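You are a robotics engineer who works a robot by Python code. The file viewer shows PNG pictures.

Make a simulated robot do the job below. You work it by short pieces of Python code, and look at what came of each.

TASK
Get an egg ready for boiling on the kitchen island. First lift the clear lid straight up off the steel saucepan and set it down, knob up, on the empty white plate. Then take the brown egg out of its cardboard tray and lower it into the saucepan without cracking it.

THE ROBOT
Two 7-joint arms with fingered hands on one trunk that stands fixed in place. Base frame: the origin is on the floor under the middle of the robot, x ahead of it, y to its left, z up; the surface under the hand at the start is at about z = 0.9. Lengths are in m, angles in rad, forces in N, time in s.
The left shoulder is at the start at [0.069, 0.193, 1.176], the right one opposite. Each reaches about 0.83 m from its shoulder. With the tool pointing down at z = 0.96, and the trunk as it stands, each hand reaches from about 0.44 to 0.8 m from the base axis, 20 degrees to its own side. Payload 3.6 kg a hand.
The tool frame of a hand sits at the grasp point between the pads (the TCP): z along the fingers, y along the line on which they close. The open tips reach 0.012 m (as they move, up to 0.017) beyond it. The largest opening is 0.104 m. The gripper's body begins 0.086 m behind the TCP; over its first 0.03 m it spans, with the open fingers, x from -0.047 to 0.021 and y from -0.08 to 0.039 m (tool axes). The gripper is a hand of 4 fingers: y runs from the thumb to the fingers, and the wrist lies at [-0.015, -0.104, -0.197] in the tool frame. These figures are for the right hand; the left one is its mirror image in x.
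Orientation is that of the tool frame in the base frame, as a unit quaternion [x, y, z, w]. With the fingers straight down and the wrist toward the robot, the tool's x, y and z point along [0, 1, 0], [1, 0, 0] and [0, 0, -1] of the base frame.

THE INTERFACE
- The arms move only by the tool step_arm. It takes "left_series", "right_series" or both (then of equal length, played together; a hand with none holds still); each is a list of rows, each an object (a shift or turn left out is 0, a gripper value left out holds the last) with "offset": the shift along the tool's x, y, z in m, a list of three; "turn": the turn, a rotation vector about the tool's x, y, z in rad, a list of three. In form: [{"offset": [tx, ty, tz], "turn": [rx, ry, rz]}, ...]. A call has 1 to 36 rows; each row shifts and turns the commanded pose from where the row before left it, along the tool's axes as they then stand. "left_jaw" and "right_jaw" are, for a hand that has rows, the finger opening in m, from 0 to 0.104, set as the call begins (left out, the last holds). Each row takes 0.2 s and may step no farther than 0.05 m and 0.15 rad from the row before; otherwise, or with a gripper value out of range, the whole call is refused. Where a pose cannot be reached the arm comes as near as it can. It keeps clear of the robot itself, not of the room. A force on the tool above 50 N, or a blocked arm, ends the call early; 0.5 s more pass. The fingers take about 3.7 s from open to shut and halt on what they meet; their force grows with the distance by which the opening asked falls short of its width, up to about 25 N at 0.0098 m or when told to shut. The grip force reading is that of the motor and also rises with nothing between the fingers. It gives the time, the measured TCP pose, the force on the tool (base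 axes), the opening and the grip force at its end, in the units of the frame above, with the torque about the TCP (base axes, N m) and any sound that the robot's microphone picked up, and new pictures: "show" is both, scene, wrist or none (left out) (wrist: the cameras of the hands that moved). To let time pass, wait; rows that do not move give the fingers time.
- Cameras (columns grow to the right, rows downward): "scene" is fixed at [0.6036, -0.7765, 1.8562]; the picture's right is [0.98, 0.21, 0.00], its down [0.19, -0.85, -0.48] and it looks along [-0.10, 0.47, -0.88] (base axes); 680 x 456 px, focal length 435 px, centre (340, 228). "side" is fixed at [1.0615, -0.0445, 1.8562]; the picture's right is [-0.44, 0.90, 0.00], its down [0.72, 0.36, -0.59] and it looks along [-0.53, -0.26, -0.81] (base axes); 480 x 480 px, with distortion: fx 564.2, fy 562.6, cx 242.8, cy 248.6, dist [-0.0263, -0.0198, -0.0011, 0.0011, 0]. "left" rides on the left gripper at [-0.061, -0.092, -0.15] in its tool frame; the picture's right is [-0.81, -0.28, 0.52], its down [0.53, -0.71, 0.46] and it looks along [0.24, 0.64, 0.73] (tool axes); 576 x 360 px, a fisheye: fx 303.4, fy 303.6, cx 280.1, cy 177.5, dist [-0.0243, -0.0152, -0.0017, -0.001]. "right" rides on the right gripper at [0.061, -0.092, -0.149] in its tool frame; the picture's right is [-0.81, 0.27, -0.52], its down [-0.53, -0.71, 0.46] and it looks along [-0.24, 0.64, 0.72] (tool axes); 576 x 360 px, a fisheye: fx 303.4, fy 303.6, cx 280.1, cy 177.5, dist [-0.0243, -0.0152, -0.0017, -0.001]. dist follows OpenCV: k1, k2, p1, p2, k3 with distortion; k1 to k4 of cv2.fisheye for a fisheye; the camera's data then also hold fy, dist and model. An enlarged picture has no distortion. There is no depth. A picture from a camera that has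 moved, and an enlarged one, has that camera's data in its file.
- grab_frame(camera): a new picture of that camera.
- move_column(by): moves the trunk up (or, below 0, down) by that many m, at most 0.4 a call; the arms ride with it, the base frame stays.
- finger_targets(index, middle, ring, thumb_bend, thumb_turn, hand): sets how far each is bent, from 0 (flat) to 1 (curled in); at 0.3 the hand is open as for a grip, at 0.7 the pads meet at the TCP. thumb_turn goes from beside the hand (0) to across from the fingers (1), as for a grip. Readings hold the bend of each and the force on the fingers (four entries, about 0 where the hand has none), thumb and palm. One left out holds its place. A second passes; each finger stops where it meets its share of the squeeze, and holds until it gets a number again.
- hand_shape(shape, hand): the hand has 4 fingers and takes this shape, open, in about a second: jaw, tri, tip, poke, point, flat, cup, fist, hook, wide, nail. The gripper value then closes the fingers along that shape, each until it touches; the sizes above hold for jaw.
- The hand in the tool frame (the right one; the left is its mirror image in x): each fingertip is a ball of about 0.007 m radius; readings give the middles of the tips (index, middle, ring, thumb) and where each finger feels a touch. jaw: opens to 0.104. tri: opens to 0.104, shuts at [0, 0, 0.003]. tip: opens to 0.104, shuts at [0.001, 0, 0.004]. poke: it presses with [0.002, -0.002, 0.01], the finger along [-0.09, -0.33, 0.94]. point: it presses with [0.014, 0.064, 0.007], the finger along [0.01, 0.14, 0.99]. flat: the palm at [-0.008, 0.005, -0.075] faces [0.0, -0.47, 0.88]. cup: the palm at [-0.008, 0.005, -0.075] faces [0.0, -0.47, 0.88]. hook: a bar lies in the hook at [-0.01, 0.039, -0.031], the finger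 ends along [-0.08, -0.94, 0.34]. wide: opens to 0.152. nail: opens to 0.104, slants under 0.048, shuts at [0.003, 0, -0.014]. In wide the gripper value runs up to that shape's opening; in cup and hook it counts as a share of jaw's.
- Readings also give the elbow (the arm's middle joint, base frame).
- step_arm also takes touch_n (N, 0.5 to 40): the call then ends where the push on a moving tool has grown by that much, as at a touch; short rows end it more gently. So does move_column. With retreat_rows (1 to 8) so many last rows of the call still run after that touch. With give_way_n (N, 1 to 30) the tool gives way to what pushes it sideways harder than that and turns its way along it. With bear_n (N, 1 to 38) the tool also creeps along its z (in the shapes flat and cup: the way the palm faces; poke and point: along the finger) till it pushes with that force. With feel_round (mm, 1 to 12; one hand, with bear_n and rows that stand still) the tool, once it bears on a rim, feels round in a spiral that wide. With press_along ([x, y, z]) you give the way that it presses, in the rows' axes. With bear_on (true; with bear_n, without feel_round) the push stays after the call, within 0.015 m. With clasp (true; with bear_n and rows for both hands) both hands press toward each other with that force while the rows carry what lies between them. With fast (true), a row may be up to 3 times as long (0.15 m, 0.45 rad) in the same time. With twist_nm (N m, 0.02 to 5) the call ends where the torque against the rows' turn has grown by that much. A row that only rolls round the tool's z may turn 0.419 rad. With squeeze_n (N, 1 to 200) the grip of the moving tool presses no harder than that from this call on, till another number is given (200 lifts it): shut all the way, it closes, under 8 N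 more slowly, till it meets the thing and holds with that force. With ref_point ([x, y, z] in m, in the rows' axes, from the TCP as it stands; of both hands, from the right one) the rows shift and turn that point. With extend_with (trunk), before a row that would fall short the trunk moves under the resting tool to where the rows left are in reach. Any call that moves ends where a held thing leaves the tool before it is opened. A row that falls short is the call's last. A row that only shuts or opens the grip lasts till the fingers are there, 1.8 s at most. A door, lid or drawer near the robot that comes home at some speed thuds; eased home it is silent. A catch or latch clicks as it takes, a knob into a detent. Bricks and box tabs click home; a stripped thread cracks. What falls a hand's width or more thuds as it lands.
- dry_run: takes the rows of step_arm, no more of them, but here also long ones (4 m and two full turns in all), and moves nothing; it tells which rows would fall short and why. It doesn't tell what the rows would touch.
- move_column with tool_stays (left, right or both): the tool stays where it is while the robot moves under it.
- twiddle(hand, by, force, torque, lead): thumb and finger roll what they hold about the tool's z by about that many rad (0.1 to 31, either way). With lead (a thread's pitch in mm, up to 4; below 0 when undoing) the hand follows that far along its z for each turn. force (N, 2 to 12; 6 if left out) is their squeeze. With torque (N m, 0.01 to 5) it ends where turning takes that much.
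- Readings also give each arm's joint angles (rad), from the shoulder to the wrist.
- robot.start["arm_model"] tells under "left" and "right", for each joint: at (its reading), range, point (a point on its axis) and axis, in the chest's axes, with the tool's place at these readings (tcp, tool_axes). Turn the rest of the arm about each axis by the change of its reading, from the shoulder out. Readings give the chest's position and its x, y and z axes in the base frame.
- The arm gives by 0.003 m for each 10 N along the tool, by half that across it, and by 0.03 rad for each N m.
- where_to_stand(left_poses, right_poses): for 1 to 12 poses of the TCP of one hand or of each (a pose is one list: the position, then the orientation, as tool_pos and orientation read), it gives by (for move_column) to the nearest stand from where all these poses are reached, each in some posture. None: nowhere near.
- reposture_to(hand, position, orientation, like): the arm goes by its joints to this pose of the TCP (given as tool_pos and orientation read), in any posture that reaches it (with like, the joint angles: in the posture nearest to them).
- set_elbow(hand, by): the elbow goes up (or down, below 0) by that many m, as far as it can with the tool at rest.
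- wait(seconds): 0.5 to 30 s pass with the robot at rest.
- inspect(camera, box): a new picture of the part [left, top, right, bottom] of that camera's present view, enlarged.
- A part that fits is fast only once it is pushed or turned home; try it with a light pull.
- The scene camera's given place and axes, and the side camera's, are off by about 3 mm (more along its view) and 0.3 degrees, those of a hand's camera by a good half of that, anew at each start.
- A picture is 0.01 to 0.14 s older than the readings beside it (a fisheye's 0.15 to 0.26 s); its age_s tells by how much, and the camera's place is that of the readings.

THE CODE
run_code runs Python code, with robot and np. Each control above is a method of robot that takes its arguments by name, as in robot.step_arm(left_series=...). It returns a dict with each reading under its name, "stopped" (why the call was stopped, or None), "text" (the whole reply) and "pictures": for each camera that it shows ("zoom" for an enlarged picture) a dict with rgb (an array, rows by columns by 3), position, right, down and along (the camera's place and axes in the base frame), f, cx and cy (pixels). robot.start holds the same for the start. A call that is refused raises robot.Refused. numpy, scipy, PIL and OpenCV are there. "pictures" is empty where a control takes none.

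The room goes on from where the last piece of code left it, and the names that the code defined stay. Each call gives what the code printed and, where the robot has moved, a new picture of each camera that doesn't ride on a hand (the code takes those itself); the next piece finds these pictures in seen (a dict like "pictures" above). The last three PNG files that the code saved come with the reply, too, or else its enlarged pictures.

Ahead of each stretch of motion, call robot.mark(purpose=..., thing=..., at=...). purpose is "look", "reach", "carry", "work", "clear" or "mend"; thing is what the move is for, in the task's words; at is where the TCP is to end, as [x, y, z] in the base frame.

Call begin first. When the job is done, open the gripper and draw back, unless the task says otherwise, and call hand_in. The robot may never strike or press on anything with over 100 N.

Request:
begin()

```text
The code runs in /workdir/runs/start0.
t: 0.0
left_tool_pos: [0.4206, -0.0082, 1.1955]
left_orientation: [0.707, 0.708, 0.0, 0.0]
left_force: [-0.3, 0.2, 0.5]
left_wrist_torque: [0.03, 0.03, -0.04]
left_gripper_width: 0.1037
left_grasp_force: 0.1
left_shape: jaw
left_bend: [0.3, 0.3, 0.3, 0.3, 0.97]
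left_finger forces: [0.1, 0.1, 0.1, 0.1, 0.1, 0.0]
left_fingertips: [[-0.0063, 0.0579, 0.0034], [0.0107, 0.0595, 0.0045], [0.0289, 0.0594, 0.0001], [-0.0004, -0.059, 0.0017]]
left_joint angles: [2.574, 0.407, -1.356, 1.984, 1.534, -1.766, 1.564]
left_elbow: [0.3212, 0.2909, 1.3304]
right_tool_pos: [0.3348, -0.3602, 1.2321]
right_orientation: [0.707, 0.707, 0.0, 0.001]
right_force: [-0.2, 0.8, 0.0]
right_wrist_torque: [-0.05, 0.03, -0.01]
right_gripper_width: 0.1038
right_grasp_force: 0.1
right_shape: jaw
right_bend: [0.3, 0.3, 0.3, 0.3, 0.97]
right_finger forces: [0.1, 0.0, 0.1, 0.0, 0.1, 0.1]
right_fingertips: [[0.0062, 0.0586, 0.0032], [-0.011, 0.0594, 0.0045], [-0.0287, 0.0595, 0.0], [-0.0002, -0.0594, 0.0022]]
right_joint angles: [1.267, 1.948, -0.024, 2.091, -1.187, 1.491, -2.667]
right_elbow: [0.0112, -0.4854, 1.2778]
trunk travel left (down, up): [-0.409, 0.128]
chest position: [0.0516, -0.0005, 1.1857]
chest axes: [[0.8867, 0.0002, -0.4624], [-0.0002, 1.0, 0.0], [0.4624, 0.0001, 0.8867]]
at 0 s; pictures: scene, side
```

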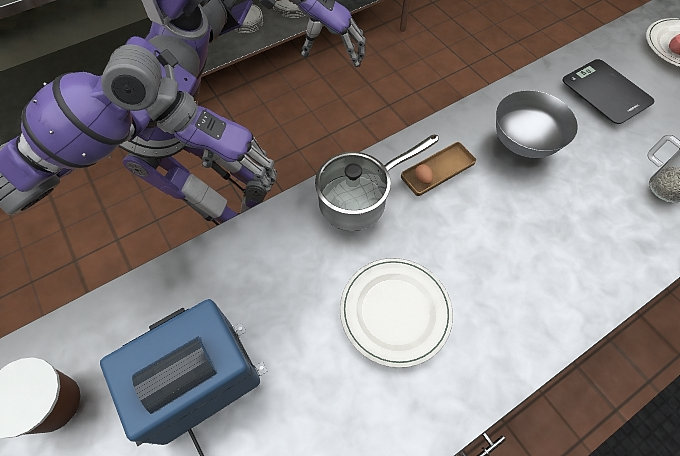

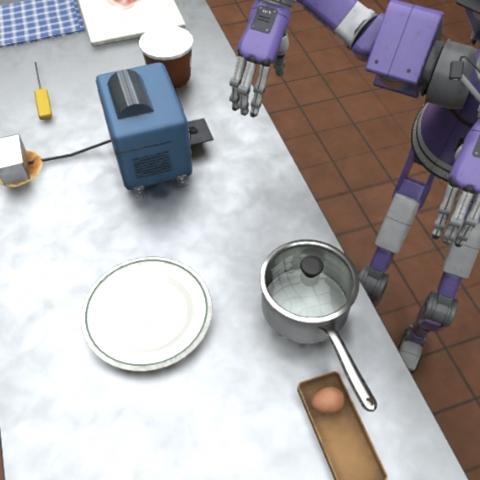

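```python
import numpy as np, cv2
from PIL import Image
print(robot.start.keys())
for k,v in robot.start['pictures'].items():
    print(k,{a:b for a,b in v.items() if a!='rgb'})
print(robot.start['arm_model'])
z1=robot.inspect(camera='scene',box=[300,120,480,240])
z2=robot.inspect(camera='side',box=[245,225,385,365])
z3=robot.inspect(camera='side',box=[280,350,410,480])
for z in (z1,z2,z3):
    print({a:(b if a!='rgb' else b.shape) for a,b in z['pictures']['zoom'].items()})
```

```text
dict_keys(['stopped', 'text', 't', 'left_tool_pos', 'left_orientation', 'left_force', 'left_wrist_torque', 'left_gripper_width', 'left_grasp_force', 'left_shape', 'left_bend', 'left_finger forces', 'left_fingertips', 'left_joint angles', 'left_elbow', 'right_tool_pos', 'right_orientation', 'right_force', 'right_wrist_torque', 'right_gripper_width', 'right_grasp_force', 'right_shape', 'right_bend', 'right_finger forces', 'right_fingertips', 'right_joint angles', 'right_elbow', 'trunk travel left (down, up)', 'chest position', 'chest axes', 'pictures', 'arm_model'])
scene {'position': array([ 0.6036, -0.7765,  1.8562]), 'right': array([0.977 , 0.2133, 0.    ]), 'down': array([ 0.1866, -0.8549, -0.4841]), 'along': array([-0.1032,  0.4729, -0.875 ]), 'f': 434.6, 'cx': 340.0, 'cy': 228.0, 'age_s': 0.079}
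right {'position': array([ 0.243 , -0.2981,  1.3792]), 'right': array([ 0.2749, -0.8103,  0.5175]), 'down': array([-0.7128, -0.533 , -0.4559]), 'along': array([ 0.6452, -0.2435, -0.7242]), 'f': 303.4, 'cx': 280.1, 'cy': 177.5, 'fy': 303.6, 'dist': array([-0.0243, -0.0152, -0.0017, -0.001 ]), 'model': 'fisheye', 'age_s': 0.185}
left {'position': array([ 0.3264, -0.0676,  1.3424]), 'right': array([-0.274 , -0.81  , -0.5184]), 'down': array([-0.7134,  0.5327, -0.4552]), 'along': array([ 0.6449,  0.2451, -0.7239]), 'f': 303.4, 'cx': 280.1, 'cy': 177.5, 'fy': 303.6, 'dist': array([-0.0243, -0.0152, -0.0017, -0.001 ]), 'model': 'fisheye', 'age_s': 0.21}
side {'position': array([ 1.0615, -0.0445,  1.8562]), 'right': array([-0.4405,  0.8977,  0.    ]), 'down': array([ 0.725 ,  0.3558, -0.5897]), 'along': array([-0.5294, -0.2598, -0.8076]), 'f': 564.2, 'cx': 242.8, 'cy': 248.6, 'fy': 562.6, 'dist': array([-0.0263, -0.0198, -0.0011,  0.0011,  0.    ]), 'model': 'radial', 'age_s': 0.033}
{'left': {'at': [2.57506, 0.40736, -1.35682, 1.98514, 1.53414, -1.76697, 1.56294], 'range': [[-1.15192, 2.96706], [-0.40143, 2.56563], [-2.56563, 2.56563], [0.03491, 2.51327], [-2.86234, 2.86234], [-2.00713, 2.00713], [-3.00197, 3.00197]], 'point': [[0.02, 0.1246, 0.0], [0.02, 0.1926, 0.0], [0.0661, 0.2297, 0.0725], [0.1746, 0.2901, 0.2546], [0.1722, 0.1997, 0.2889], [0.1385, 0.0076, 0.3068], [0.1881, 0.0076, 0.2831]], 'axis': [[0.0, -1.0, 0.0], [-0.8438, 0.0, 0.5366], [-0.4927, -0.3962, -0.7748], [0.8697, -0.195, -0.4534], [0.1722, 0.9808, -0.0915], [-0.4304, -0.0087, -0.9026], [-0.9026, -0.0001, 0.4304]], 'slides': [False, False, False, False, False, False, False], 'tcp': [0.3222, -0.0074, 0.1801], 'tool_axes': [[-0.0005, 1.0, -0.0007], [0.887, 0.0007, 0.4618], [0.4618, -0.0004, -0.887]]}, 'right':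 {'at': [1.26659, 1.94744, -0.02426, 2.0916, -1.18613, 1.49103, -2.66739], 'range': [[-1.15192, 2.96706], [-0.40143, 2.56563], [-2.56563, 2.56563], [0.03491, 2.51327], [-2.86234, 2.86234], [-2.00713, 2.00713], [-3.00197, 3.00197]], 'point': [[0.02, -0.1246, 0.0], [0.02, -0.1926, 0.0], [-0.0128, -0.2797, 0.0103], [-0.0801, -0.483, 0.062], [-0.0426, -0.4647, 0.1492], [0.0461, -0.3756, 0.2993], [0.0958, -0.3756, 0.2757]], 'axis': [[0.0, -1.0, 0.0], [-0.2995, 0.0, -0.9541], [-0.3508, -0.9299, 0.1101], [-0.8797, 0.3676, 0.3017], [0.453, 0.455, 0.7667], [-0.1961, 0.8898, -0.4122], [0.903, 0.0, -0.4296]], 'slides': [False, False, False, False, False, False, False], 'tcp': [0.23, -0.3606, 0.1728], 'tool_axes': [[0.0001, 1.0, 0.0002], [0.8866, -0.0002, 0.4626], [0.4626, 0.0001, -0.8866]]}}
{'position': array([ 0.6036, -0.7765,  1.8562]), 'right': array([0.977 , 0.2133, 0.    ]), 'down': array([ 0.1866, -0.8549, -0.4841]), 'along': array([-0.1032,  0.4729, -0.875 ]), 'f': 1642.0, 'cx': 151.1, 'cy': 409.3, 'age_s': 0.079, 'rgb': (456, 680, 3)}
{'position': array([ 1.0615, -0.0445,  1.8562]), 'right': array([-0.4405,  0.8977,  0.    ]), 'down': array([ 0.725 ,  0.3558, -0.5897]), 'along': array([-0.5294, -0.2598, -0.8076]), 'f': 1923.4, 'cx': -6.8, 'cy': 80.5, 'age_s': 0.033, 'rgb': (480, 480, 3)}
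{'position': array([ 1.0615, -0.0445,  1.8562]), 'right': array([-0.4405,  0.8977,  0.    ]), 'down': array([ 0.725 ,  0.3558, -0.5897]), 'along': array([-0.5294, -0.2598, -0.8076]), 'f': 2045.7, 'cx': -133.1, 'cy': -369.3, 'age_s': 0.033, 'rgb': (480, 480, 3)}
at 0 s; pictures: 002_zoom.png, 003_zoom.png, 004_zoom.png
```

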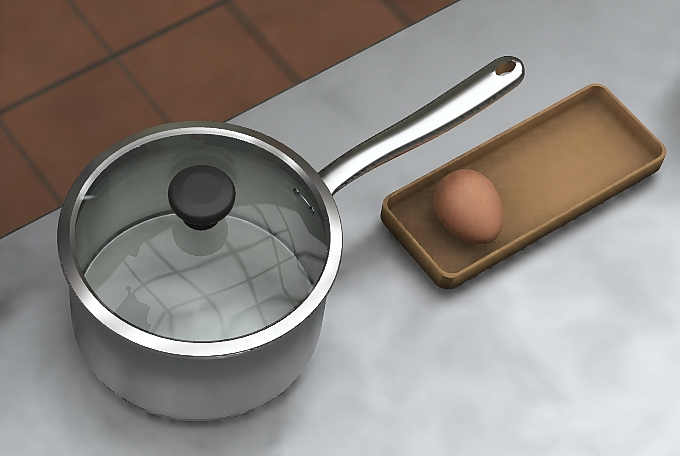

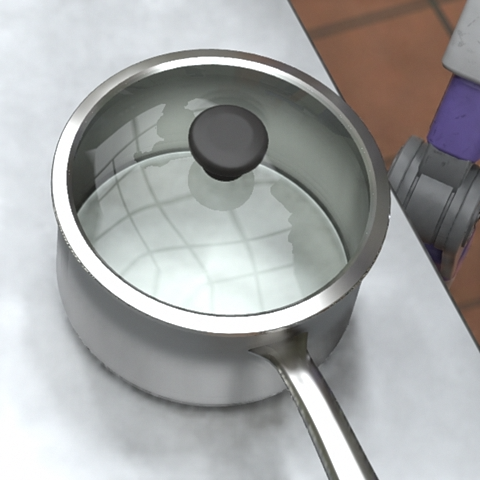

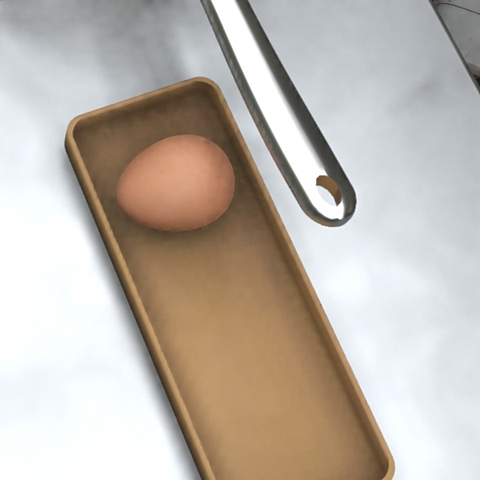

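```python
from scipy.spatial.transform import Rotation as Rot
from scipy.optimize import least_squares
def ray(c,u,v):
    K=np.array([[c['f'],0,c['cx']],[0,c.get('fy',c['f']),c['cy']],[0,0,1.]])
    p=np.array([[[u,v]]],float)
    if c.get('model')=='fisheye': x,y=cv2.fisheye.undistortPoints(p,K,np.array(c['dist'],float))[0,0]
    elif c.get('model')=='radial': x,y=cv2.undistortPoints(p,K,np.array(c['dist'],float))[0,0]
    else: x,y=(u-c['cx'])/c['f'],(v-c['cy'])/c['f']
    d=np.array(c['right'])*x+np.array(c['down'])*y+np.array(c['along'])
    return np.array(c['position']),d/np.linalg.norm(d)
def proj(c,P):
    P=np.atleast_2d(np.array(P,float))-np.array(c['position'])
    Q=np.stack([P@c['right'],P@c['down'],P@c['along']],1)
    K=np.array([[c['f'],0,c['cx']],[0,c.get('fy',c['f']),c['cy']],[0,0,1.]])
    if c.get('model')=='fisheye': return cv2.fisheye.projectPoints(Q[None],np.zeros(3),np.zeros(3),K,np.array(c['dist'],float))[0][0]
    if c.get('model')=='radial': return cv2.projectPoints(Q,np.zeros(3),np.zeros(3),K,np.array(c['dist'],float))[0][:,0]
    return np.stack([c['f']*Q[:,0]/Q[:,2]+c['cx'],c['f']*Q[:,1]/Q[:,2]+c['cy']],1)
def tri(*obs):
    A=np.zeros((3,3));b=np.zeros(3);rs=[]
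    for c,u,v in obs:
        o,d=ray(c,u,v);M=np.eye(3)-np.outer(d,d);A+=M;b+=M@o;rs.append((o,M))
    P=np.linalg.solve(A,b)
    return P,[round(float(np.linalg.norm(M@(P-o))),4) for o,M in rs]
def onz(c,u,v,z):
    o,d=ray(c,u,v);return o+d*(z-o[2])/d[2]
np.set_printoptions(precision=4,suppress=True)
Z1,Z2,Z3=[z['pictures']['zoom'] for z in (z1,z2,z3)]
print('knob top',tri((Z1,202,190),(Z2,229,136)))
print('egg',tri((Z1,468,206),(Z3,176,182)))
print('handle hole',tri((Z1,506,67),(Z3,329,190)))
print('tray corner',tri((Z1,444,280),(Z3,70,122)), tri((Z1,385,200),(Z3,210,80)))
P0=robot.start['pictures']
Image.fromarray(P0['left']['rgb']).resize((1152,720),Image.BICUBIC).save('l.png')
Image.fromarray(P0['right']['rgb']).resize((1152,720),Image.BICUBIC).save('r.png')
```

```text
knob top (array([ 0.5062, -0.1817,  1.0434]), [0.0008, 0.0008])
egg (array([ 0.6755, -0.0711,  0.9275]), [0.0012, 0.0012])
handle hole (array([ 0.6807, -0.0084,  1.0023]), [0.0012, 0.0012])
tray corner (array([ 0.667 , -0.1286,  0.9183]), [0.0003, 0.0003]) (array([ 0.6184, -0.075 ,  0.9232]), [0.0011, 0.0011])
at 0 s; pictures: l.png, r.png
```

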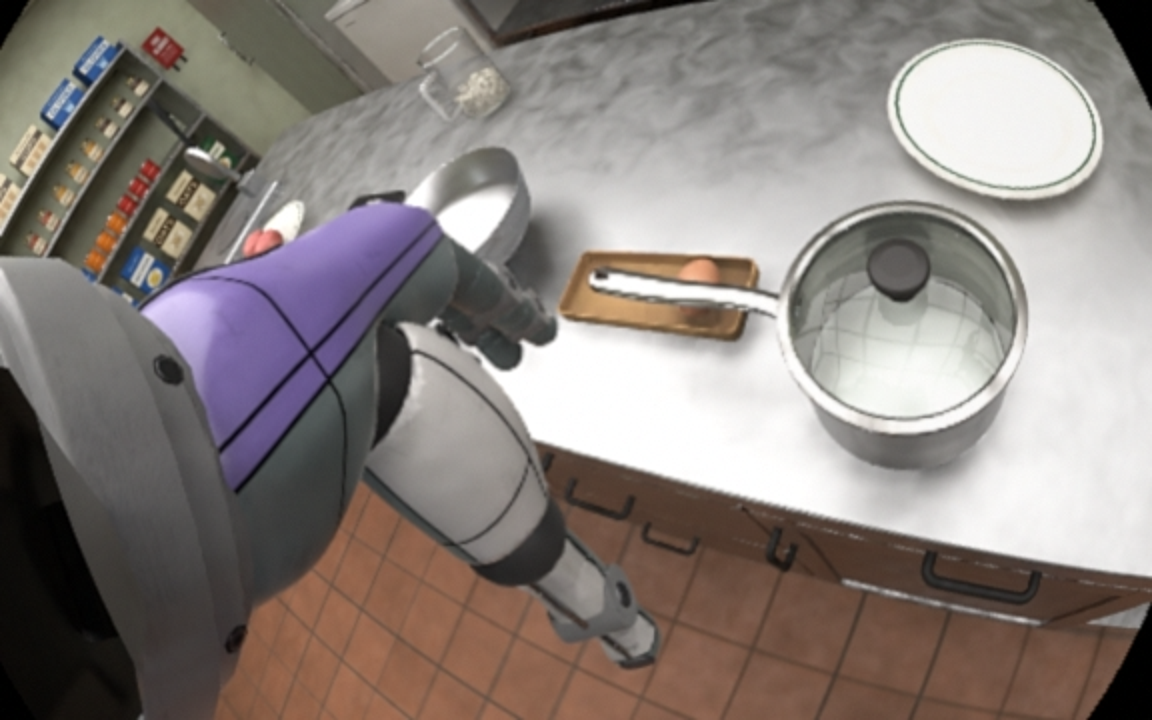

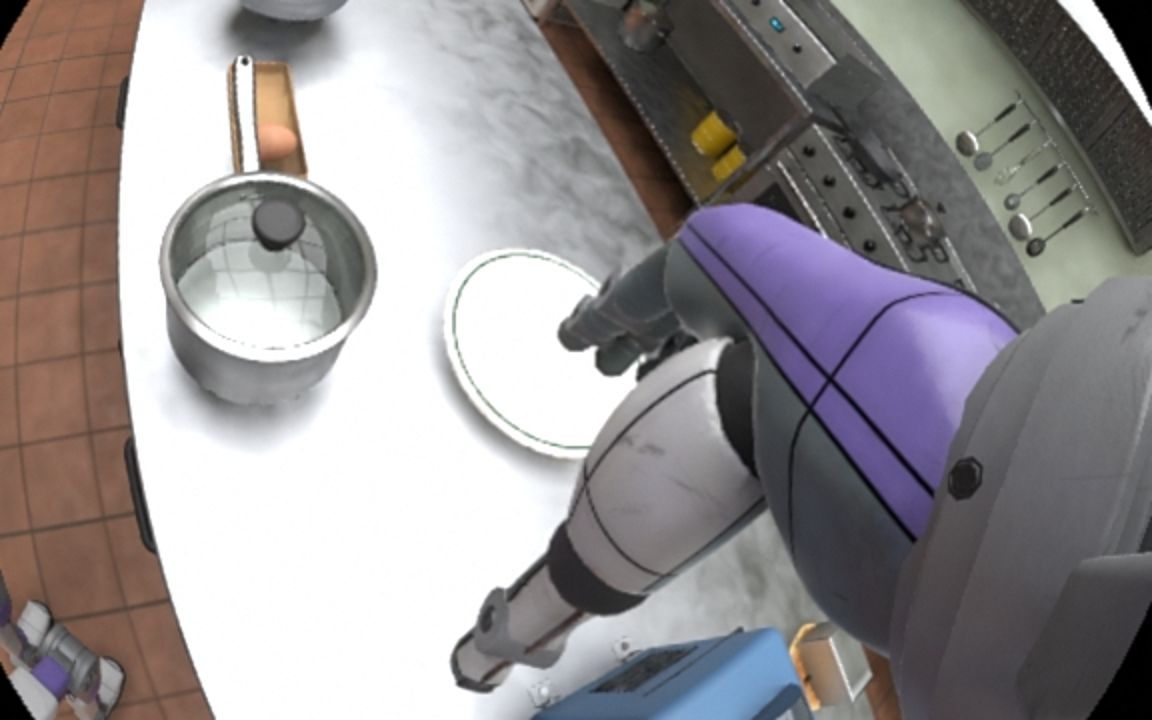

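```python
def zoom(cam,box):
    return robot.inspect(camera=cam,box=box)['pictures']['zoom']
KL=zoom('left',[380,90,524,240])
KR=zoom('right',[70,75,200,210])
KS=zoom('scene',[296,143,410,240])
for c in (KL,KR,KS): print({a:(b if a!='rgb' else b.shape) for a,b in c.items()})
```

```text
{'position': array([ 0.3264, -0.0676,  1.3424]), 'right': array([-0.274 , -0.81  , -0.5184]), 'down': array([-0.7134,  0.5327, -0.4552]), 'along': array([ 0.6449,  0.2451, -0.7239]), 'f': 725.1, 'cx': -249.0, 'cy': 332.9, 'age_s': 0.21, 'rgb': (576, 576, 3)}
{'position': array([ 0.243 , -0.2981,  1.3792]), 'right': array([ 0.2749, -0.8103,  0.5175]), 'down': array([-0.7128, -0.533 , -0.4559]), 'along': array([ 0.6452, -0.2435, -0.7242]), 'f': 914.3, 'cx': 824.6, 'cy': 428.6, 'age_s': 0.185, 'rgb': (576, 576, 3)}
{'position': array([ 0.6036, -0.7765,  1.8562]), 'right': array([0.977 , 0.2133, 0.    ]), 'down': array([ 0.1866, -0.8549, -0.4841]), 'along': array([-0.1032,  0.4729, -0.875 ]), 'f': 2043.3, 'cx': 278.9, 'cy': 399.6, 'age_s': 0.079, 'rgb': (456, 680, 3)}
at 0 s; pictures: 005_zoom.png, 006_zoom.png, 007_zoom.png
```

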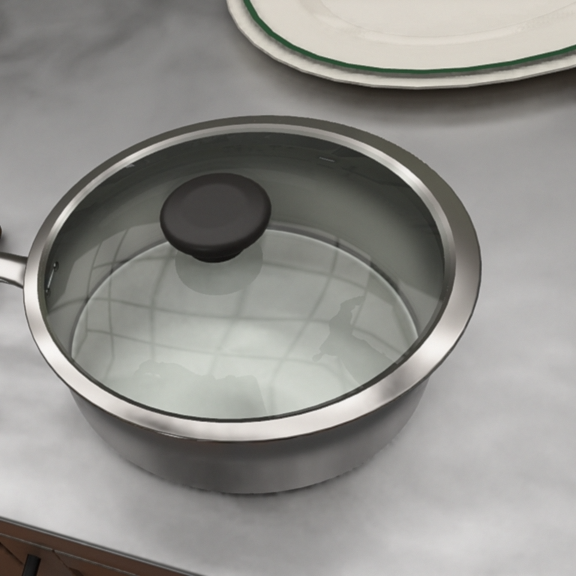

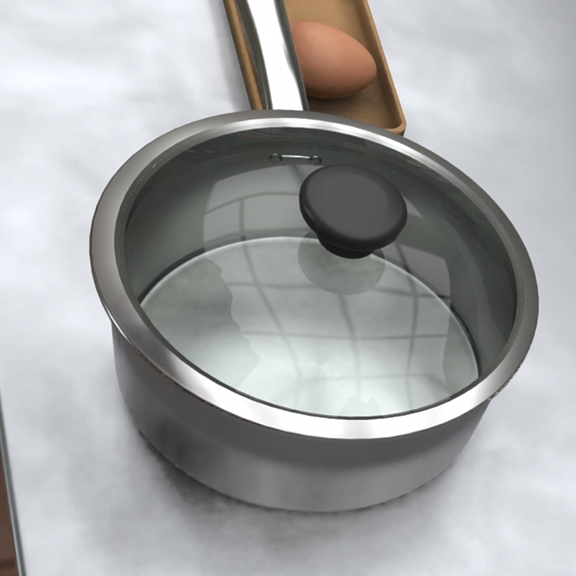

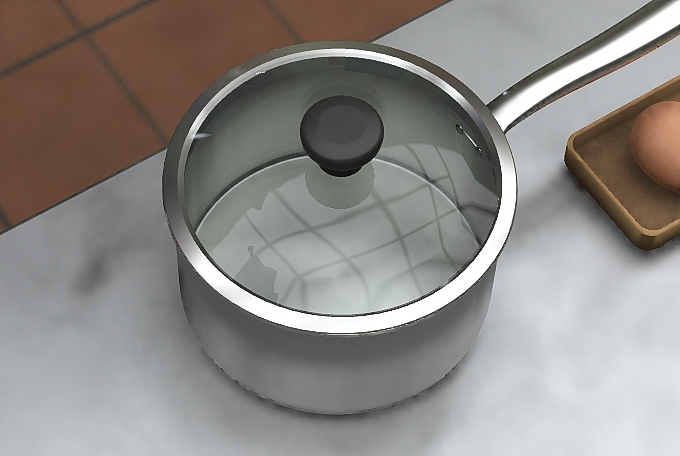

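```python
def fitcircle(obs,x0,fixz=None):
    def res(p):
        r=[]
        z=p[2] if fixz is None else fixz
        for c,pts in obs:
            for u,v in pts:
                q=onz(c,u,v,z); r.append(np.hypot(q[0]-p[0],q[1]-p[1])-p[3])
        return r
    s=least_squares(res,x0); return s.x,np.round(s.fun,4)
rim=[(KL,[(23,290),(481,265),(265,115),(230,441),(100,405),(420,380),(100,167)]),
     (KR,[(90,245),(538,305),(280,110),(360,438),(170,375),(470,178)]),
     (KS,[(163,185),(517,192),(335,41),(345,334),(220,293),(470,281)]),
     (Z2,[(52,185),(390,200),(215,49),(232,334),(100,281)])]
print(fitcircle(rim,[.5,-.18,1.0,.09]))
for o in rim: print(fitcircle([o],[.5,-.18,1.0,.09],fixz=1.005)[0])
knob=[(KL,[(160,215),(271,208),(218,173)]),(KR,[(299,200),(407,211),(350,164)]),(KS,[(300,130),(384,130),(342,95)]),(Z2,[(189,138),(269,140),(229,104)])]
print(fitcircle(knob,[.5,-.18,1.04,.02]))
print(tri((KL,216,205),(KR,354,199),(KS,342,124),(Z2,229,134)))
PS=zoom('scene',[320,248,475,376]); PD=zoom('side',[72,240,222,390])
KD=zoom('side',[272,228,352,308])
```

```text
(array([ 0.5066, -0.1809,  0.9971,  0.0889]), array([ 0.0019, -0.0039, -0.0012, -0.0023, -0.0014, -0.0038, -0.0002,
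        0.0014, -0.0004, -0.0006,  0.0011,  0.0004, -0.0009,  0.0024,
        0.0003,  0.0018,  0.0018,  0.002 , -0.0021,  0.0018, -0.0006,
        0.002 ,  0.0004,  0.0002]))
[ 0.5044 -0.1767  0.9999  0.0854]
[ 0.5002 -0.1832  1.      0.0872]
[ 0.5057 -0.1862  1.0001  0.0893]
[ 0.5111 -0.1809  1.0005  0.0889]
(array([ 0.5062, -0.1803,  1.0409,  0.0205]), array([ 0.0017, -0.003 ,  0.0001,  0.0006, -0.0004, -0.0009,  0.0011,
       -0.0008,  0.0002,  0.0017, -0.0017,  0.0013]))
(array([ 0.506 , -0.1807,  1.0444]), [0.002, 0.0017, 0.0009, 0.0017])
at 0 s; pictures: 008_zoom.png, 009_zoom.png, 010_zoom.png
```

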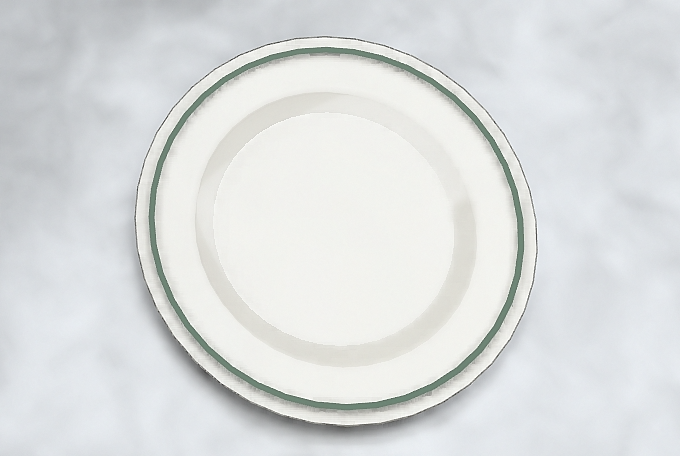

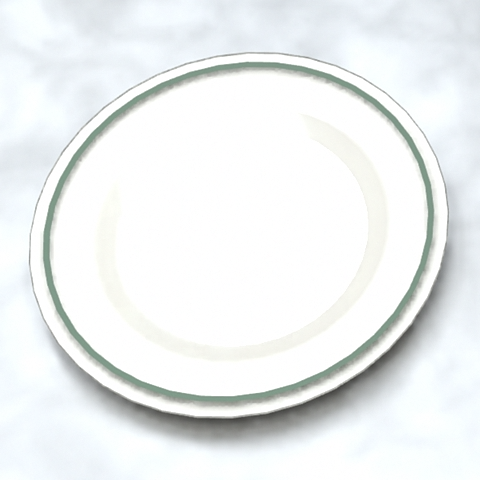

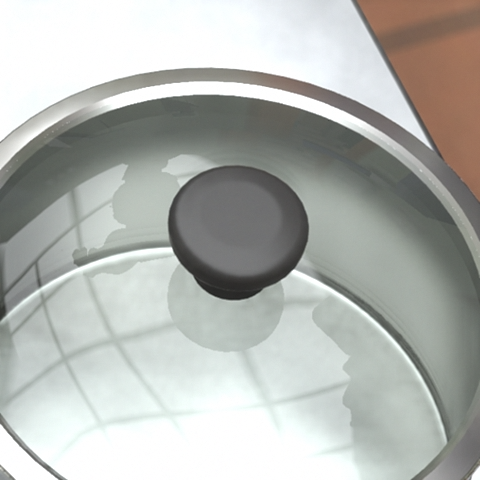

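```python
pl=[(PS,[(135,220),(537,245),(325,37),(345,425),(200,365),(470,85)]),(PD,[(29,255),(449,210),(262,52),(215,417),(100,117)])]
print('plate',fitcircle(pl,[.7,-.4,.92,.11]))
gr=[(PS,[(152,220),(521,240),(325,50),(345,407)]),(PD,[(46,255),(431,210),(262,65),(215,399)])]
print('green',fitcircle(gr,[.7,-.4,.92,.11]))
w1=[(PS,[(195,220),(477,240),(325,92),(345,367)]),(PD,[(97,250),(388,215),(215,360)])]
print('well top',fitcircle(w1,[.7,-.4,.92,.11]))
w2=[(PS,[(213,220),(455,240),(325,112),(345,345)]),(PD,[(116,250),(368,220),(215,346)])]
print('well bottom',fitcircle(w2,[.7,-.4,.92,.11]))
# knob base
print('stem bottom front', [tri((KD,230,299),(dict(position=np.array([.506+r*.97,-.1807+r*.238,2]),right=np.array([1,0,0.]),down=np.array([0,-1.,0]),along=np.array([0,0,-1.]),f=1,cx=0,cy=0),0,0))[0] for r in (.01,.012)])
bot=[(KL,[(250,494),(170,484),(330,478)]),(KR,[(330,511),(230,497),(410,490)]),(KS,[(335,415),(260,398),(420,392)]),(Z2,[(205,405),(120,382),(280,394)])]
print('pan bottom',fitcircle(bot,[.5,-.18,.9,.08]))
ES=zoom('scene',[392,140,484,202]); ED=zoom('side',[288,360,368,440]); EL=zoom('left',[320,110,390,180])
```

```text
plate (array([ 0.6597, -0.4451,  0.9205,  0.1254]), array([ 0.0002, -0.0002, -0.0018,  0.0015,  0.0011,  0.0037, -0.0003,
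       -0.0006,  0.001 , -0.0019, -0.0028]))
green (array([ 0.6595, -0.4464,  0.9218,  0.1148]), array([-0.0003,  0.0006,  0.    ,  0.0008, -0.0007,  0.0003, -0.0002,
       -0.0007]))
well top (array([ 0.6594, -0.4464,  0.9138,  0.0881]), array([-0.0009,  0.0017,  0.    ,  0.0024, -0.0024,  0.0007, -0.0014]))
well bottom (array([ 0.6596, -0.4462,  0.9092,  0.076 ]), array([-0.    ,  0.0007, -0.0003,  0.0004, -0.0006,  0.0003, -0.0004]))
stem bottom front [array([ 0.5157, -0.1784,  1.0157]), array([ 0.5177, -0.1779,  1.0187])]
pan bottom (array([ 0.5066, -0.1815,  0.8948,  0.0799]), array([-0.0013,  0.0025, -0.0027, -0.0001,  0.0014,  0.0003, -0.0003,
        0.0012, -0.0011, -0.0019,  0.0018,  0.0003]))
at 0 s; pictures: 011_zoom.png, 012_zoom.png, 013_zoom.png
```

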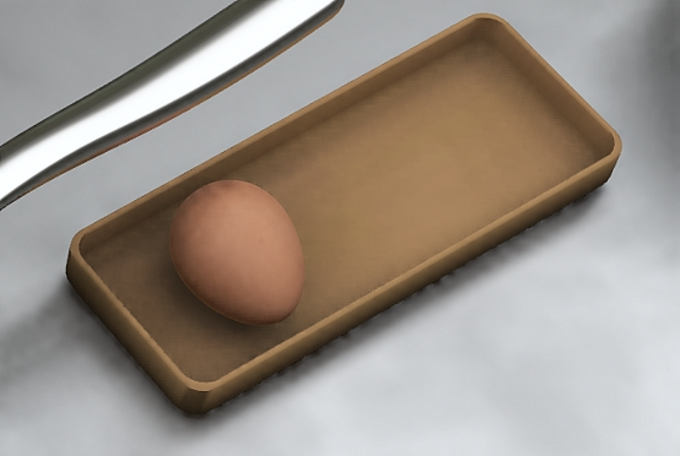

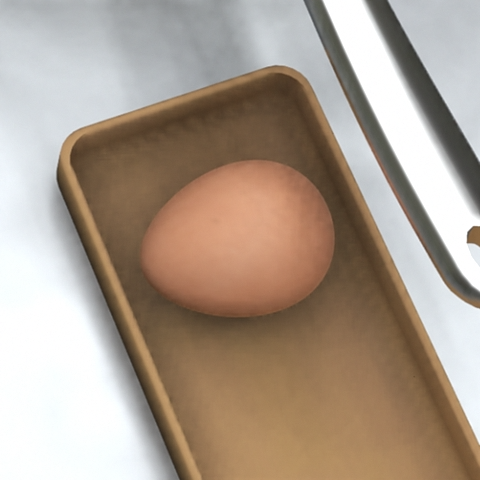

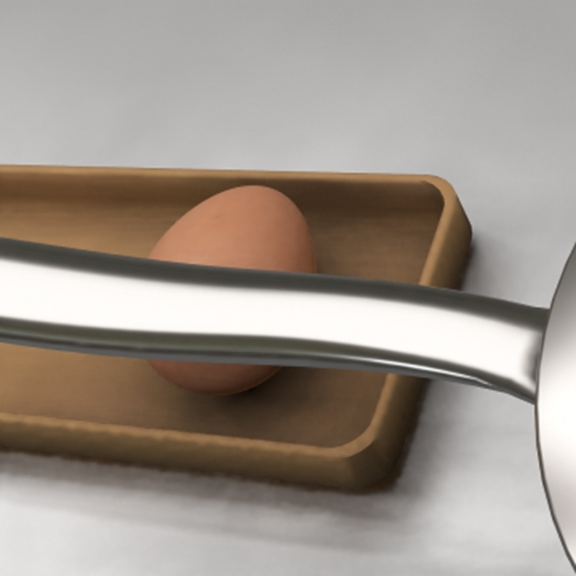

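```python
eggobs=[(ES,[(170,245),(181,204),(224,180),(270,195),(296,232),(304,272),(295,310),(263,324),(220,313),(185,283)]),
(ED,[(140,255),(160,208),(200,175),(255,160),(310,180),(335,235),(315,290),(245,317),(180,304),(150,281)]),
(EL,[(255,185),(290,200),(311,238),(210,199),(170,230),(148,260),(225,395),(185,388),(265,381)]),
(KR,[(300,21),(340,30),(368,52),(376,70),(365,89),(335,98),(312,95)])]
def eggpts(p,n=40,m=60):
    cx,cy,cz,yaw,pit,a,b,k=p
    t=np.linspace(0,np.pi,n)[:,None];ph=np.linspace(0,2*np.pi,m)[None]
    s=np.cos(t)+0*ph; r=b*np.sin(t)*(1-k*np.cos(t))
    P=np.stack([a*s,r*np.cos(ph),r*np.sin(ph)],-1).reshape(-1,3)
    return Rot.from_euler('yz',[pit,yaw]).apply(P)+[cx,cy,cz]
def eres(q):
    r=[];P=eggpts(q[:8])
    for i,(c,pts) in enumerate(eggobs):
        uv=proj(c,P); sc=np.linalg.norm(q[:3]-c['position'])/c['f']
        off=q[8+2*i:10+2*i]
        ang=np.linspace(0,2*np.pi,180,endpoint=False);N=np.stack([np.cos(ang),np.sin(ang)],1)
        h=(uv@N.T).max(0)
        for pt in pts: r.append(((N@(np.array(pt)+off/sc))-h).max()*sc)
        r+=list(off*0.2)
    return np.array(r)*1000
s=least_squares(eres,[.675,-.071,.925,-.8,0,.028,.022,.1]+[0]*8,x_scale=[.001]*3+[.1,.1,.001,.001,.05]+[.001]*8)
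print(s.x,np.abs(s.fun).max(), np.degrees(s.x[3:5]))
EGG=s.x[:8]
tc=[tri((ES,196,389),(ED,63,138),(EL,447,180)),tri((ES,72,240),(ED,292,67),(EL,367,451))]
print(tc)
zt=.92
tray=[onz(ES,*uv,zt) for uv in [(196,394),(66,238),(487,8),(627,150)]]
print(tray)
# handle: vertical plane from the pan centre through the hole
PAN=np.array([.5063,-.1808]); hd=np.array([.6807,-.0084])-PAN; hd/=np.linalg.norm(hd); hn=np.array([hd[1],-hd[0],0])
def onplane(c,u,v,off=0):
    o,d=ray(c,u,v); t=((np.r_[PAN,0]-o)@hn+off)/(d@hn); return o+t*d
print(hd,np.degrees(np.arctan2(hd[1],hd[0])))
for uv in [(330,182),(360,160),(400,139),(450,107),(490,80),(520,60)]: print(onplane(Z1,*uv))
for uv in [(530,352),(400,327),(250,312),(100,303),(0,292)]: print(onplane(EL,*uv))
print('egg in the handle frame',(EGG[:2]-PAN)@hd,(EGG[:2]-PAN)@hn[:2])
for uv in [(203,0),(247,0),(260,128),(315,120),(300,205),(352,190)]:
    q=onz(Z3,*uv,.995);print(uv,(q[:2]-PAN)@hd,(q[:2]-PAN)@hn[:2])
for q in tray: print('tray',(q[:2]-PAN)@hd,(q[:2]-PAN)@hn[:2])
```

```text
[ 0.6774 -0.0698  0.9229 -0.8454  0.0995  0.0284  0.0211  0.1608  0.0006
  0.0017  0.0015  0.0021 -0.0004  0.0004  0.0014 -0.0004] 0.6840102634734238 [-48.4369   5.7022]
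[(array([ 0.6689, -0.1275,  0.9222]), [0.0006, 0.0017, 0.002]), (array([ 0.6168, -0.0753,  0.9218]), [0.0016, 0.0015, 0.001])]
[array([ 0.6688, -0.1285,  0.92  ]), array([ 0.6145, -0.0716,  0.92  ]), array([0.7536, 0.0677, 0.92  ]), array([0.8094, 0.0115, 0.92  ])]
[0.7112 0.703 ] 44.66957817568379
[ 0.5791 -0.1089  0.9783]
[ 0.5957 -0.0924  0.9856]
[ 0.6191 -0.0693  0.9855]
[ 0.6479 -0.0408  0.9922]
[ 0.6708 -0.0182  0.9992]
[ 0.6881 -0.001   1.0042]
[ 0.5778 -0.1101  0.9764]
[ 0.5952 -0.0929  0.9823]
[ 0.6179 -0.0705  0.9838]
[ 0.6436 -0.0451  0.9829]
[ 0.6615 -0.0274  0.9845]
egg in the handle frame 0.19972705262998416 0.041306227397903975
(203, 0) 0.14329683681978356 0.013696638447879292
(247, 0) 0.14973753265847506 -0.005516388993737412
(260, 128) 0.2081849492309665 0.015167906061260337
(315, 120) 0.2125370862276868 -0.009560123461893033
(300, 205) 0.2456340718603009 0.013656915137510677
(352, 190) 0.24673092671927496 -0.010687019316920244
tray 0.15236502696660065 0.07707545276685085
tray 0.15370727131694767 -0.0015785058505856122
tray 0.35061170672232306 -0.0028638073413739785
tray 0.3507416643080095 0.07632039042864994
at 0 s; pictures: none, as the robot has not moved
```

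```python
from scipy.spatial.transform import Slerp
R0=Rot.from_matrix(np.array([[0,1,0],[1,0,0],[0,0,-1.]]).T)
def ori(yaw=0,roll=0,pitch=0):
    # yaw about base z; roll about tool y; pitch about tool x (deg)
    return Rot.from_euler('z',yaw,degrees=True)*R0*Rot.from_euler('y',roll,degrees=True)*Rot.from_euler('x',pitch,degrees=True)
last=robot.start
def pose(r=None):
    r=r or last
    return np.array(r['right_tool_pos']),Rot.from_quat(r['right_orientation'])
def torows(p,R,poses):
    rows=[]
    for q,S in poses:
        rows.append({'offset':R.inv().apply(np.array(q)-p).tolist(),'turn':(R.inv()*S).as_rotvec().tolist()}); p,R=np.array(q,float),S
    return rows
def bez(ctrl,t):
    P=[np.array(c,float) for c in ctrl]
    while len(P)>1: P=[a*(1-t)+b*t for a,b in zip(P,P[1:])]
    return P[0]
def curve(ctrl,R1,n,p=None,R=None,rs=(0,1)):
    if p is None: p,R=pose()
    ts=np.linspace(0,1,400); C=np.array([bez([p]+list(ctrl),t) for t in ts])
    L=np.r_[0,np.cumsum(np.linalg.norm(np.diff(C,axis=0),axis=1))]
    sl=Slerp([0,1],Rot.concatenate([R,R1])); out=[]
    for i in range(1,n+1):
        u=.5-.5*np.cos(np.pi*i/n)
        q=np.array([np.interp(u*L[-1],L,C[:,k]) for k in range(3)])
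        out.append((q,sl(float(np.clip((u-rs[0])/(rs[1]-rs[0]),0,1)))))
    return out
def show(r):
    for k in ['stopped','t','right_tool_pos','right_orientation','right_force','right_wrist_torque','right_gripper_width','right_grasp_force','right_bend','right_finger forces','right_fingertips','right_joint angles','right_elbow']: print(k,r.get(k))
    for k in r:
        if 'sound' in k or 'touch' in k: print(k,r[k])
def go(poses,**kw):
    global last
    p,R=pose(); last=robot.step_arm(right_series=torows(p,R,poses),**kw); show(last); return last
print('z axis with roll 12', ori(44,12).apply([0,0,1]), 'hn',hn)
KN=np.array([.5061,-.1807]); PL=np.array([.6595,-.4462])
route=[([*KN,1.09],ori(0)),([*KN,1.036],ori(0)),([*KN,1.11],ori(0)),([*PL,1.09],ori(0)),([*PL,.95],ori(0)),([*PL,1.05],ori(0)),([.695,-.088,1.05],ori(44,12)),([.675,-.068,.928],ori(44,12)),([.695,-.088,1.07],ori(44,12)),([.50,-.18,1.07],ori(30,0)),([.50,-.18,.928],ori(30,0)),([.5,-.18,1.12],ori(30,0))]
print(robot.dry_run(right_series=torows(*pose(),route))['text'])
```

```text
z axis with roll 12 [-0.1444  0.1496 -0.9781] hn [ 0.703  -0.7112  0.    ]
right hand would fall short: row 4, 5, 6, 7, 8, 9, 10 (row 4: joint 7 at its end (1 is at the shoulder); short by 0.038 m and 0.0 rad; another posture of the arm reaches the last pose; with extend_with the robot looks for a place from which the rows are in reach)
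right fingertips at the last pose, as now bent (base frame): [[0.547, -0.146, 1.117], [0.557, -0.16, 1.116], [0.565, -0.175, 1.12], [0.449, -0.21, 1.118]]
at 0 s; pictures: scene, side
```

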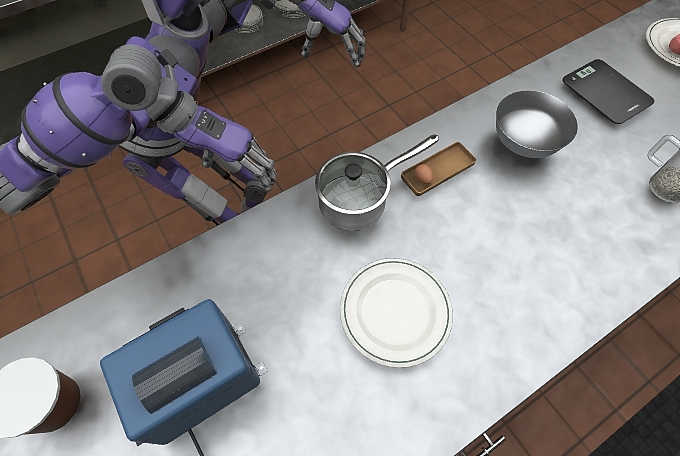

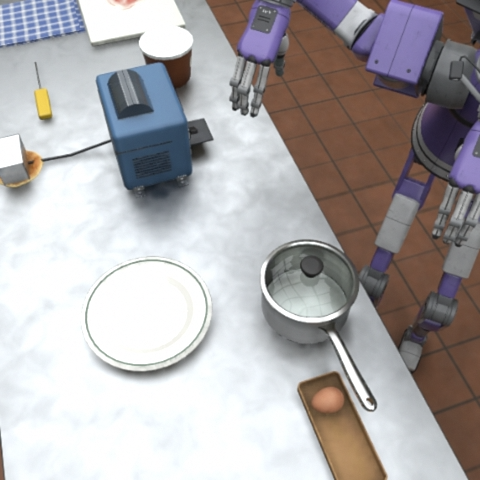

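```python
AM=robot.start['arm_model']['right']
CH=np.array(robot.start['chest axes']).T; CP=np.array(robot.start['chest position'])
def fk(q,full=False):
    T=np.eye(3);t=np.zeros(3);pts=[]
    for i in range(7):
        p=np.array(AM['point'][i]);a=np.array(AM['axis'][i]);a=a/np.linalg.norm(a)
        pts.append(CH@(T@p+t)+CP)
        Ri=Rot.from_rotvec(a*(q[i]-AM['at'][i])).as_matrix()
        t=t+T@(p-Ri@p);T=T@Ri
    P=CH@(T@np.array(AM['tcp'])+t)+CP; R=Rot.from_matrix(CH@T@np.array(AM['tool_axes']).T)
    return (P,R,pts) if full else (P,R)
print(fk(AM['at'],True)[0],fk(AM['at'])[1].as_quat(),fk(AM['at'],True)[2])
rg=np.array(AM['range'])
def ik(P,R,q0,bound=True):
    def f(q):
        p,r=fk(q);return np.r_[(p-P)*10,(r.inv()*R).as_rotvec()*3,.01*(q-q0)]
    s=least_squares(f,np.clip(q0,rg[:,0]+1e-3,rg[:,1]-1e-3) if bound else q0,bounds=(rg[:,0],rg[:,1]) if bound else (-np.inf,np.inf))
    return s.x,np.linalg.norm(s.fun[:6])
q=np.array(AM['at'])
for P,R in route:
    q,e=ik(np.array(P),R,q,False);print(np.round(P,3),np.round(q,2),round(e,3),fk(q,True)[2][3])
for y0,y1 in [(0,-30),(0,-15),(0,15),(0,30),(20,20),(30,30),(-30,-30),(45,45)]:
    rt=[([*KN,1.09],ori(y0)),([*KN,1.036],ori(y0)),([*KN,1.10],ori(y0)),([*PL,1.06],ori(y1)),([*PL,.95],ori(y1)),([*PL,1.03],ori(y1))]+route[6:]
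    print(y0,y1,robot.dry_run(right_series=torows(*pose(),rt))['text'].split('\n')[0])
```

```text
[ 0.3355 -0.361   1.2326] [0.7071 0.7071 0.0001 0.    ] [array([ 0.0694, -0.1251,  1.1765]), array([ 0.0694, -0.1931,  1.1765]), array([ 0.0451, -0.2802,  1.2008]), array([ 0.0093, -0.4835,  1.2777]), array([ 0.0829, -0.4652,  1.3377]), array([ 0.2309, -0.3761,  1.4298]), array([ 0.2641, -0.3761,  1.3859])]
[ 0.506 -0.181  1.09 ] [ 0.08  2.53  0.46  2.1  -1.53  0.7  -1.92] 0.0 [ 0.197  -0.3608  1.4084]
[ 0.506 -0.181  1.036] [-0.05  2.52  0.45  2.15 -1.8   0.67 -1.69] 0.0 [ 0.2246 -0.3647  1.3878]
[ 0.506 -0.181  1.11 ] [ 0.06  2.47  0.56  2.07 -1.49  0.81 -1.98] 0.0 [ 0.1943 -0.3762  1.3979]
[ 0.66  -0.446  1.09 ] [-0.55  2.29  0.86  0.9  -1.07  0.93 -3.24] 0.0 [ 0.2698 -0.4133  1.2741]
[ 0.66  -0.446  0.95 ] [-0.79  2.24  0.84  0.99 -1.08  0.63 -3.21] 0.0 [ 0.2774 -0.4234  1.22  ]
[ 0.66  -0.446  1.05 ] [-0.6   2.26  0.84  0.96 -1.09  0.84 -3.21] 0.0 [ 0.2688 -0.4198  1.2603]
[ 0.695 -0.088  1.05 ] [-0.9   2.87  1.24  0.56 -0.73  1.12 -3.69] 0.0 [ 0.3735 -0.2497  1.2265]
[ 0.675 -0.068  0.928] [-1.05  2.79  1.19  0.83 -0.78  0.81 -3.65] 0.0 [ 0.3718 -0.2752  1.1785]
[ 0.695 -0.088  1.07 ] [-0.87  2.89  1.25  0.52 -0.73  1.17 -3.69] 0.0 [ 0.3732 -0.2429  1.2346]
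[ 0.5  -0.18  1.07] [-0.58  2.05  1.26  2.04 -1.58  1.01 -2.67] 0.0 [ 0.2205 -0.4572  1.2513]
[ 0.5   -0.18   0.928] [-0.88  2.05  1.15  2.08 -1.99  0.76 -2.49] 0.0 [ 0.2352 -0.458   1.1991]
[ 0.5  -0.18  1.12] [-0.56  2.07  1.39  1.98 -1.48  1.14 -2.71] 0.0 [ 0.2233 -0.4527  1.2607]
0 -30 right hand would fall short: row 7, 8, 9, 10 (row 7: joint 7 at its end (1 is at the shoulder); short by 0.13 m and 0.471 rad; another posture of the arm reaches the last pose; with extend_with the robot looks for a place from which the rows are in reach)
0 -15 right hand would fall short: row 7, 8, 9, 10 (row 7: joint 7 at its end (1 is at the shoulder); short by 0.19 m and 0.559 rad; another posture of the arm reaches the last pose; with extend_with the robot looks for a place from which the rows are in reach)
0 15 right hand would fall short: row 4, 5, 6, 7, 8, 9, 10 (row 4: joint 7 at its end (1 is at the shoulder); short by 0.097 m and 0.07 rad; another posture of the arm reaches the last pose; with extend_with the robot looks for a place from which the rows are in reach)
0 30 right hand would fall short: row 4, 5, 6, 7, 8, 9, 10 (row 4: joint 7 at its end (1 is at the shoulder); short by 0.139 m and 0.244 rad; another posture of the arm reaches the last pose; with extend_with the robot looks for a place from which the rows are in reach)
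20 20 right hand would fall short: row 4, 5, 6, 7, 8, 9, 10 (row 4: joint 7 at its end (1 is at the shoulder); short by 0.159 m and 0.0 rad; another posture of the arm reaches the last pose; with extend_with the robot looks for a place from which the rows are in reach)
30 30 right hand would fall short: row 4, 5, 6, 7, 8, 9, 10 (row 4: joint 7 at its end (1 is at the shoulder); short by 0.228 m and 0.0 rad; another posture of the arm reaches the last pose; with extend_with the robot looks for a place from which the rows are in reach)
-30 -30 right hand would fall short: row 7, 8, 9, 10 (row 7: joint 7 at its end (1 is at the shoulder); short by 0.13 m and 0.471 rad; another posture of the arm reaches the last pose; with extend_with the robot looks for a place from which the rows are in reach)
45 45 right hand would fall short: row 1, 2, 3, 4, 5, 6, 7, 8, 9, 10 (row 1: joint 7 at its end (1 is at the shoulder); short by 0.019 m and 0.052 rad; another posture of the arm reaches the last pose; with extend_with the robot looks for a place from which the rows are in reach)
at 0 s; pictures: scene, side
```

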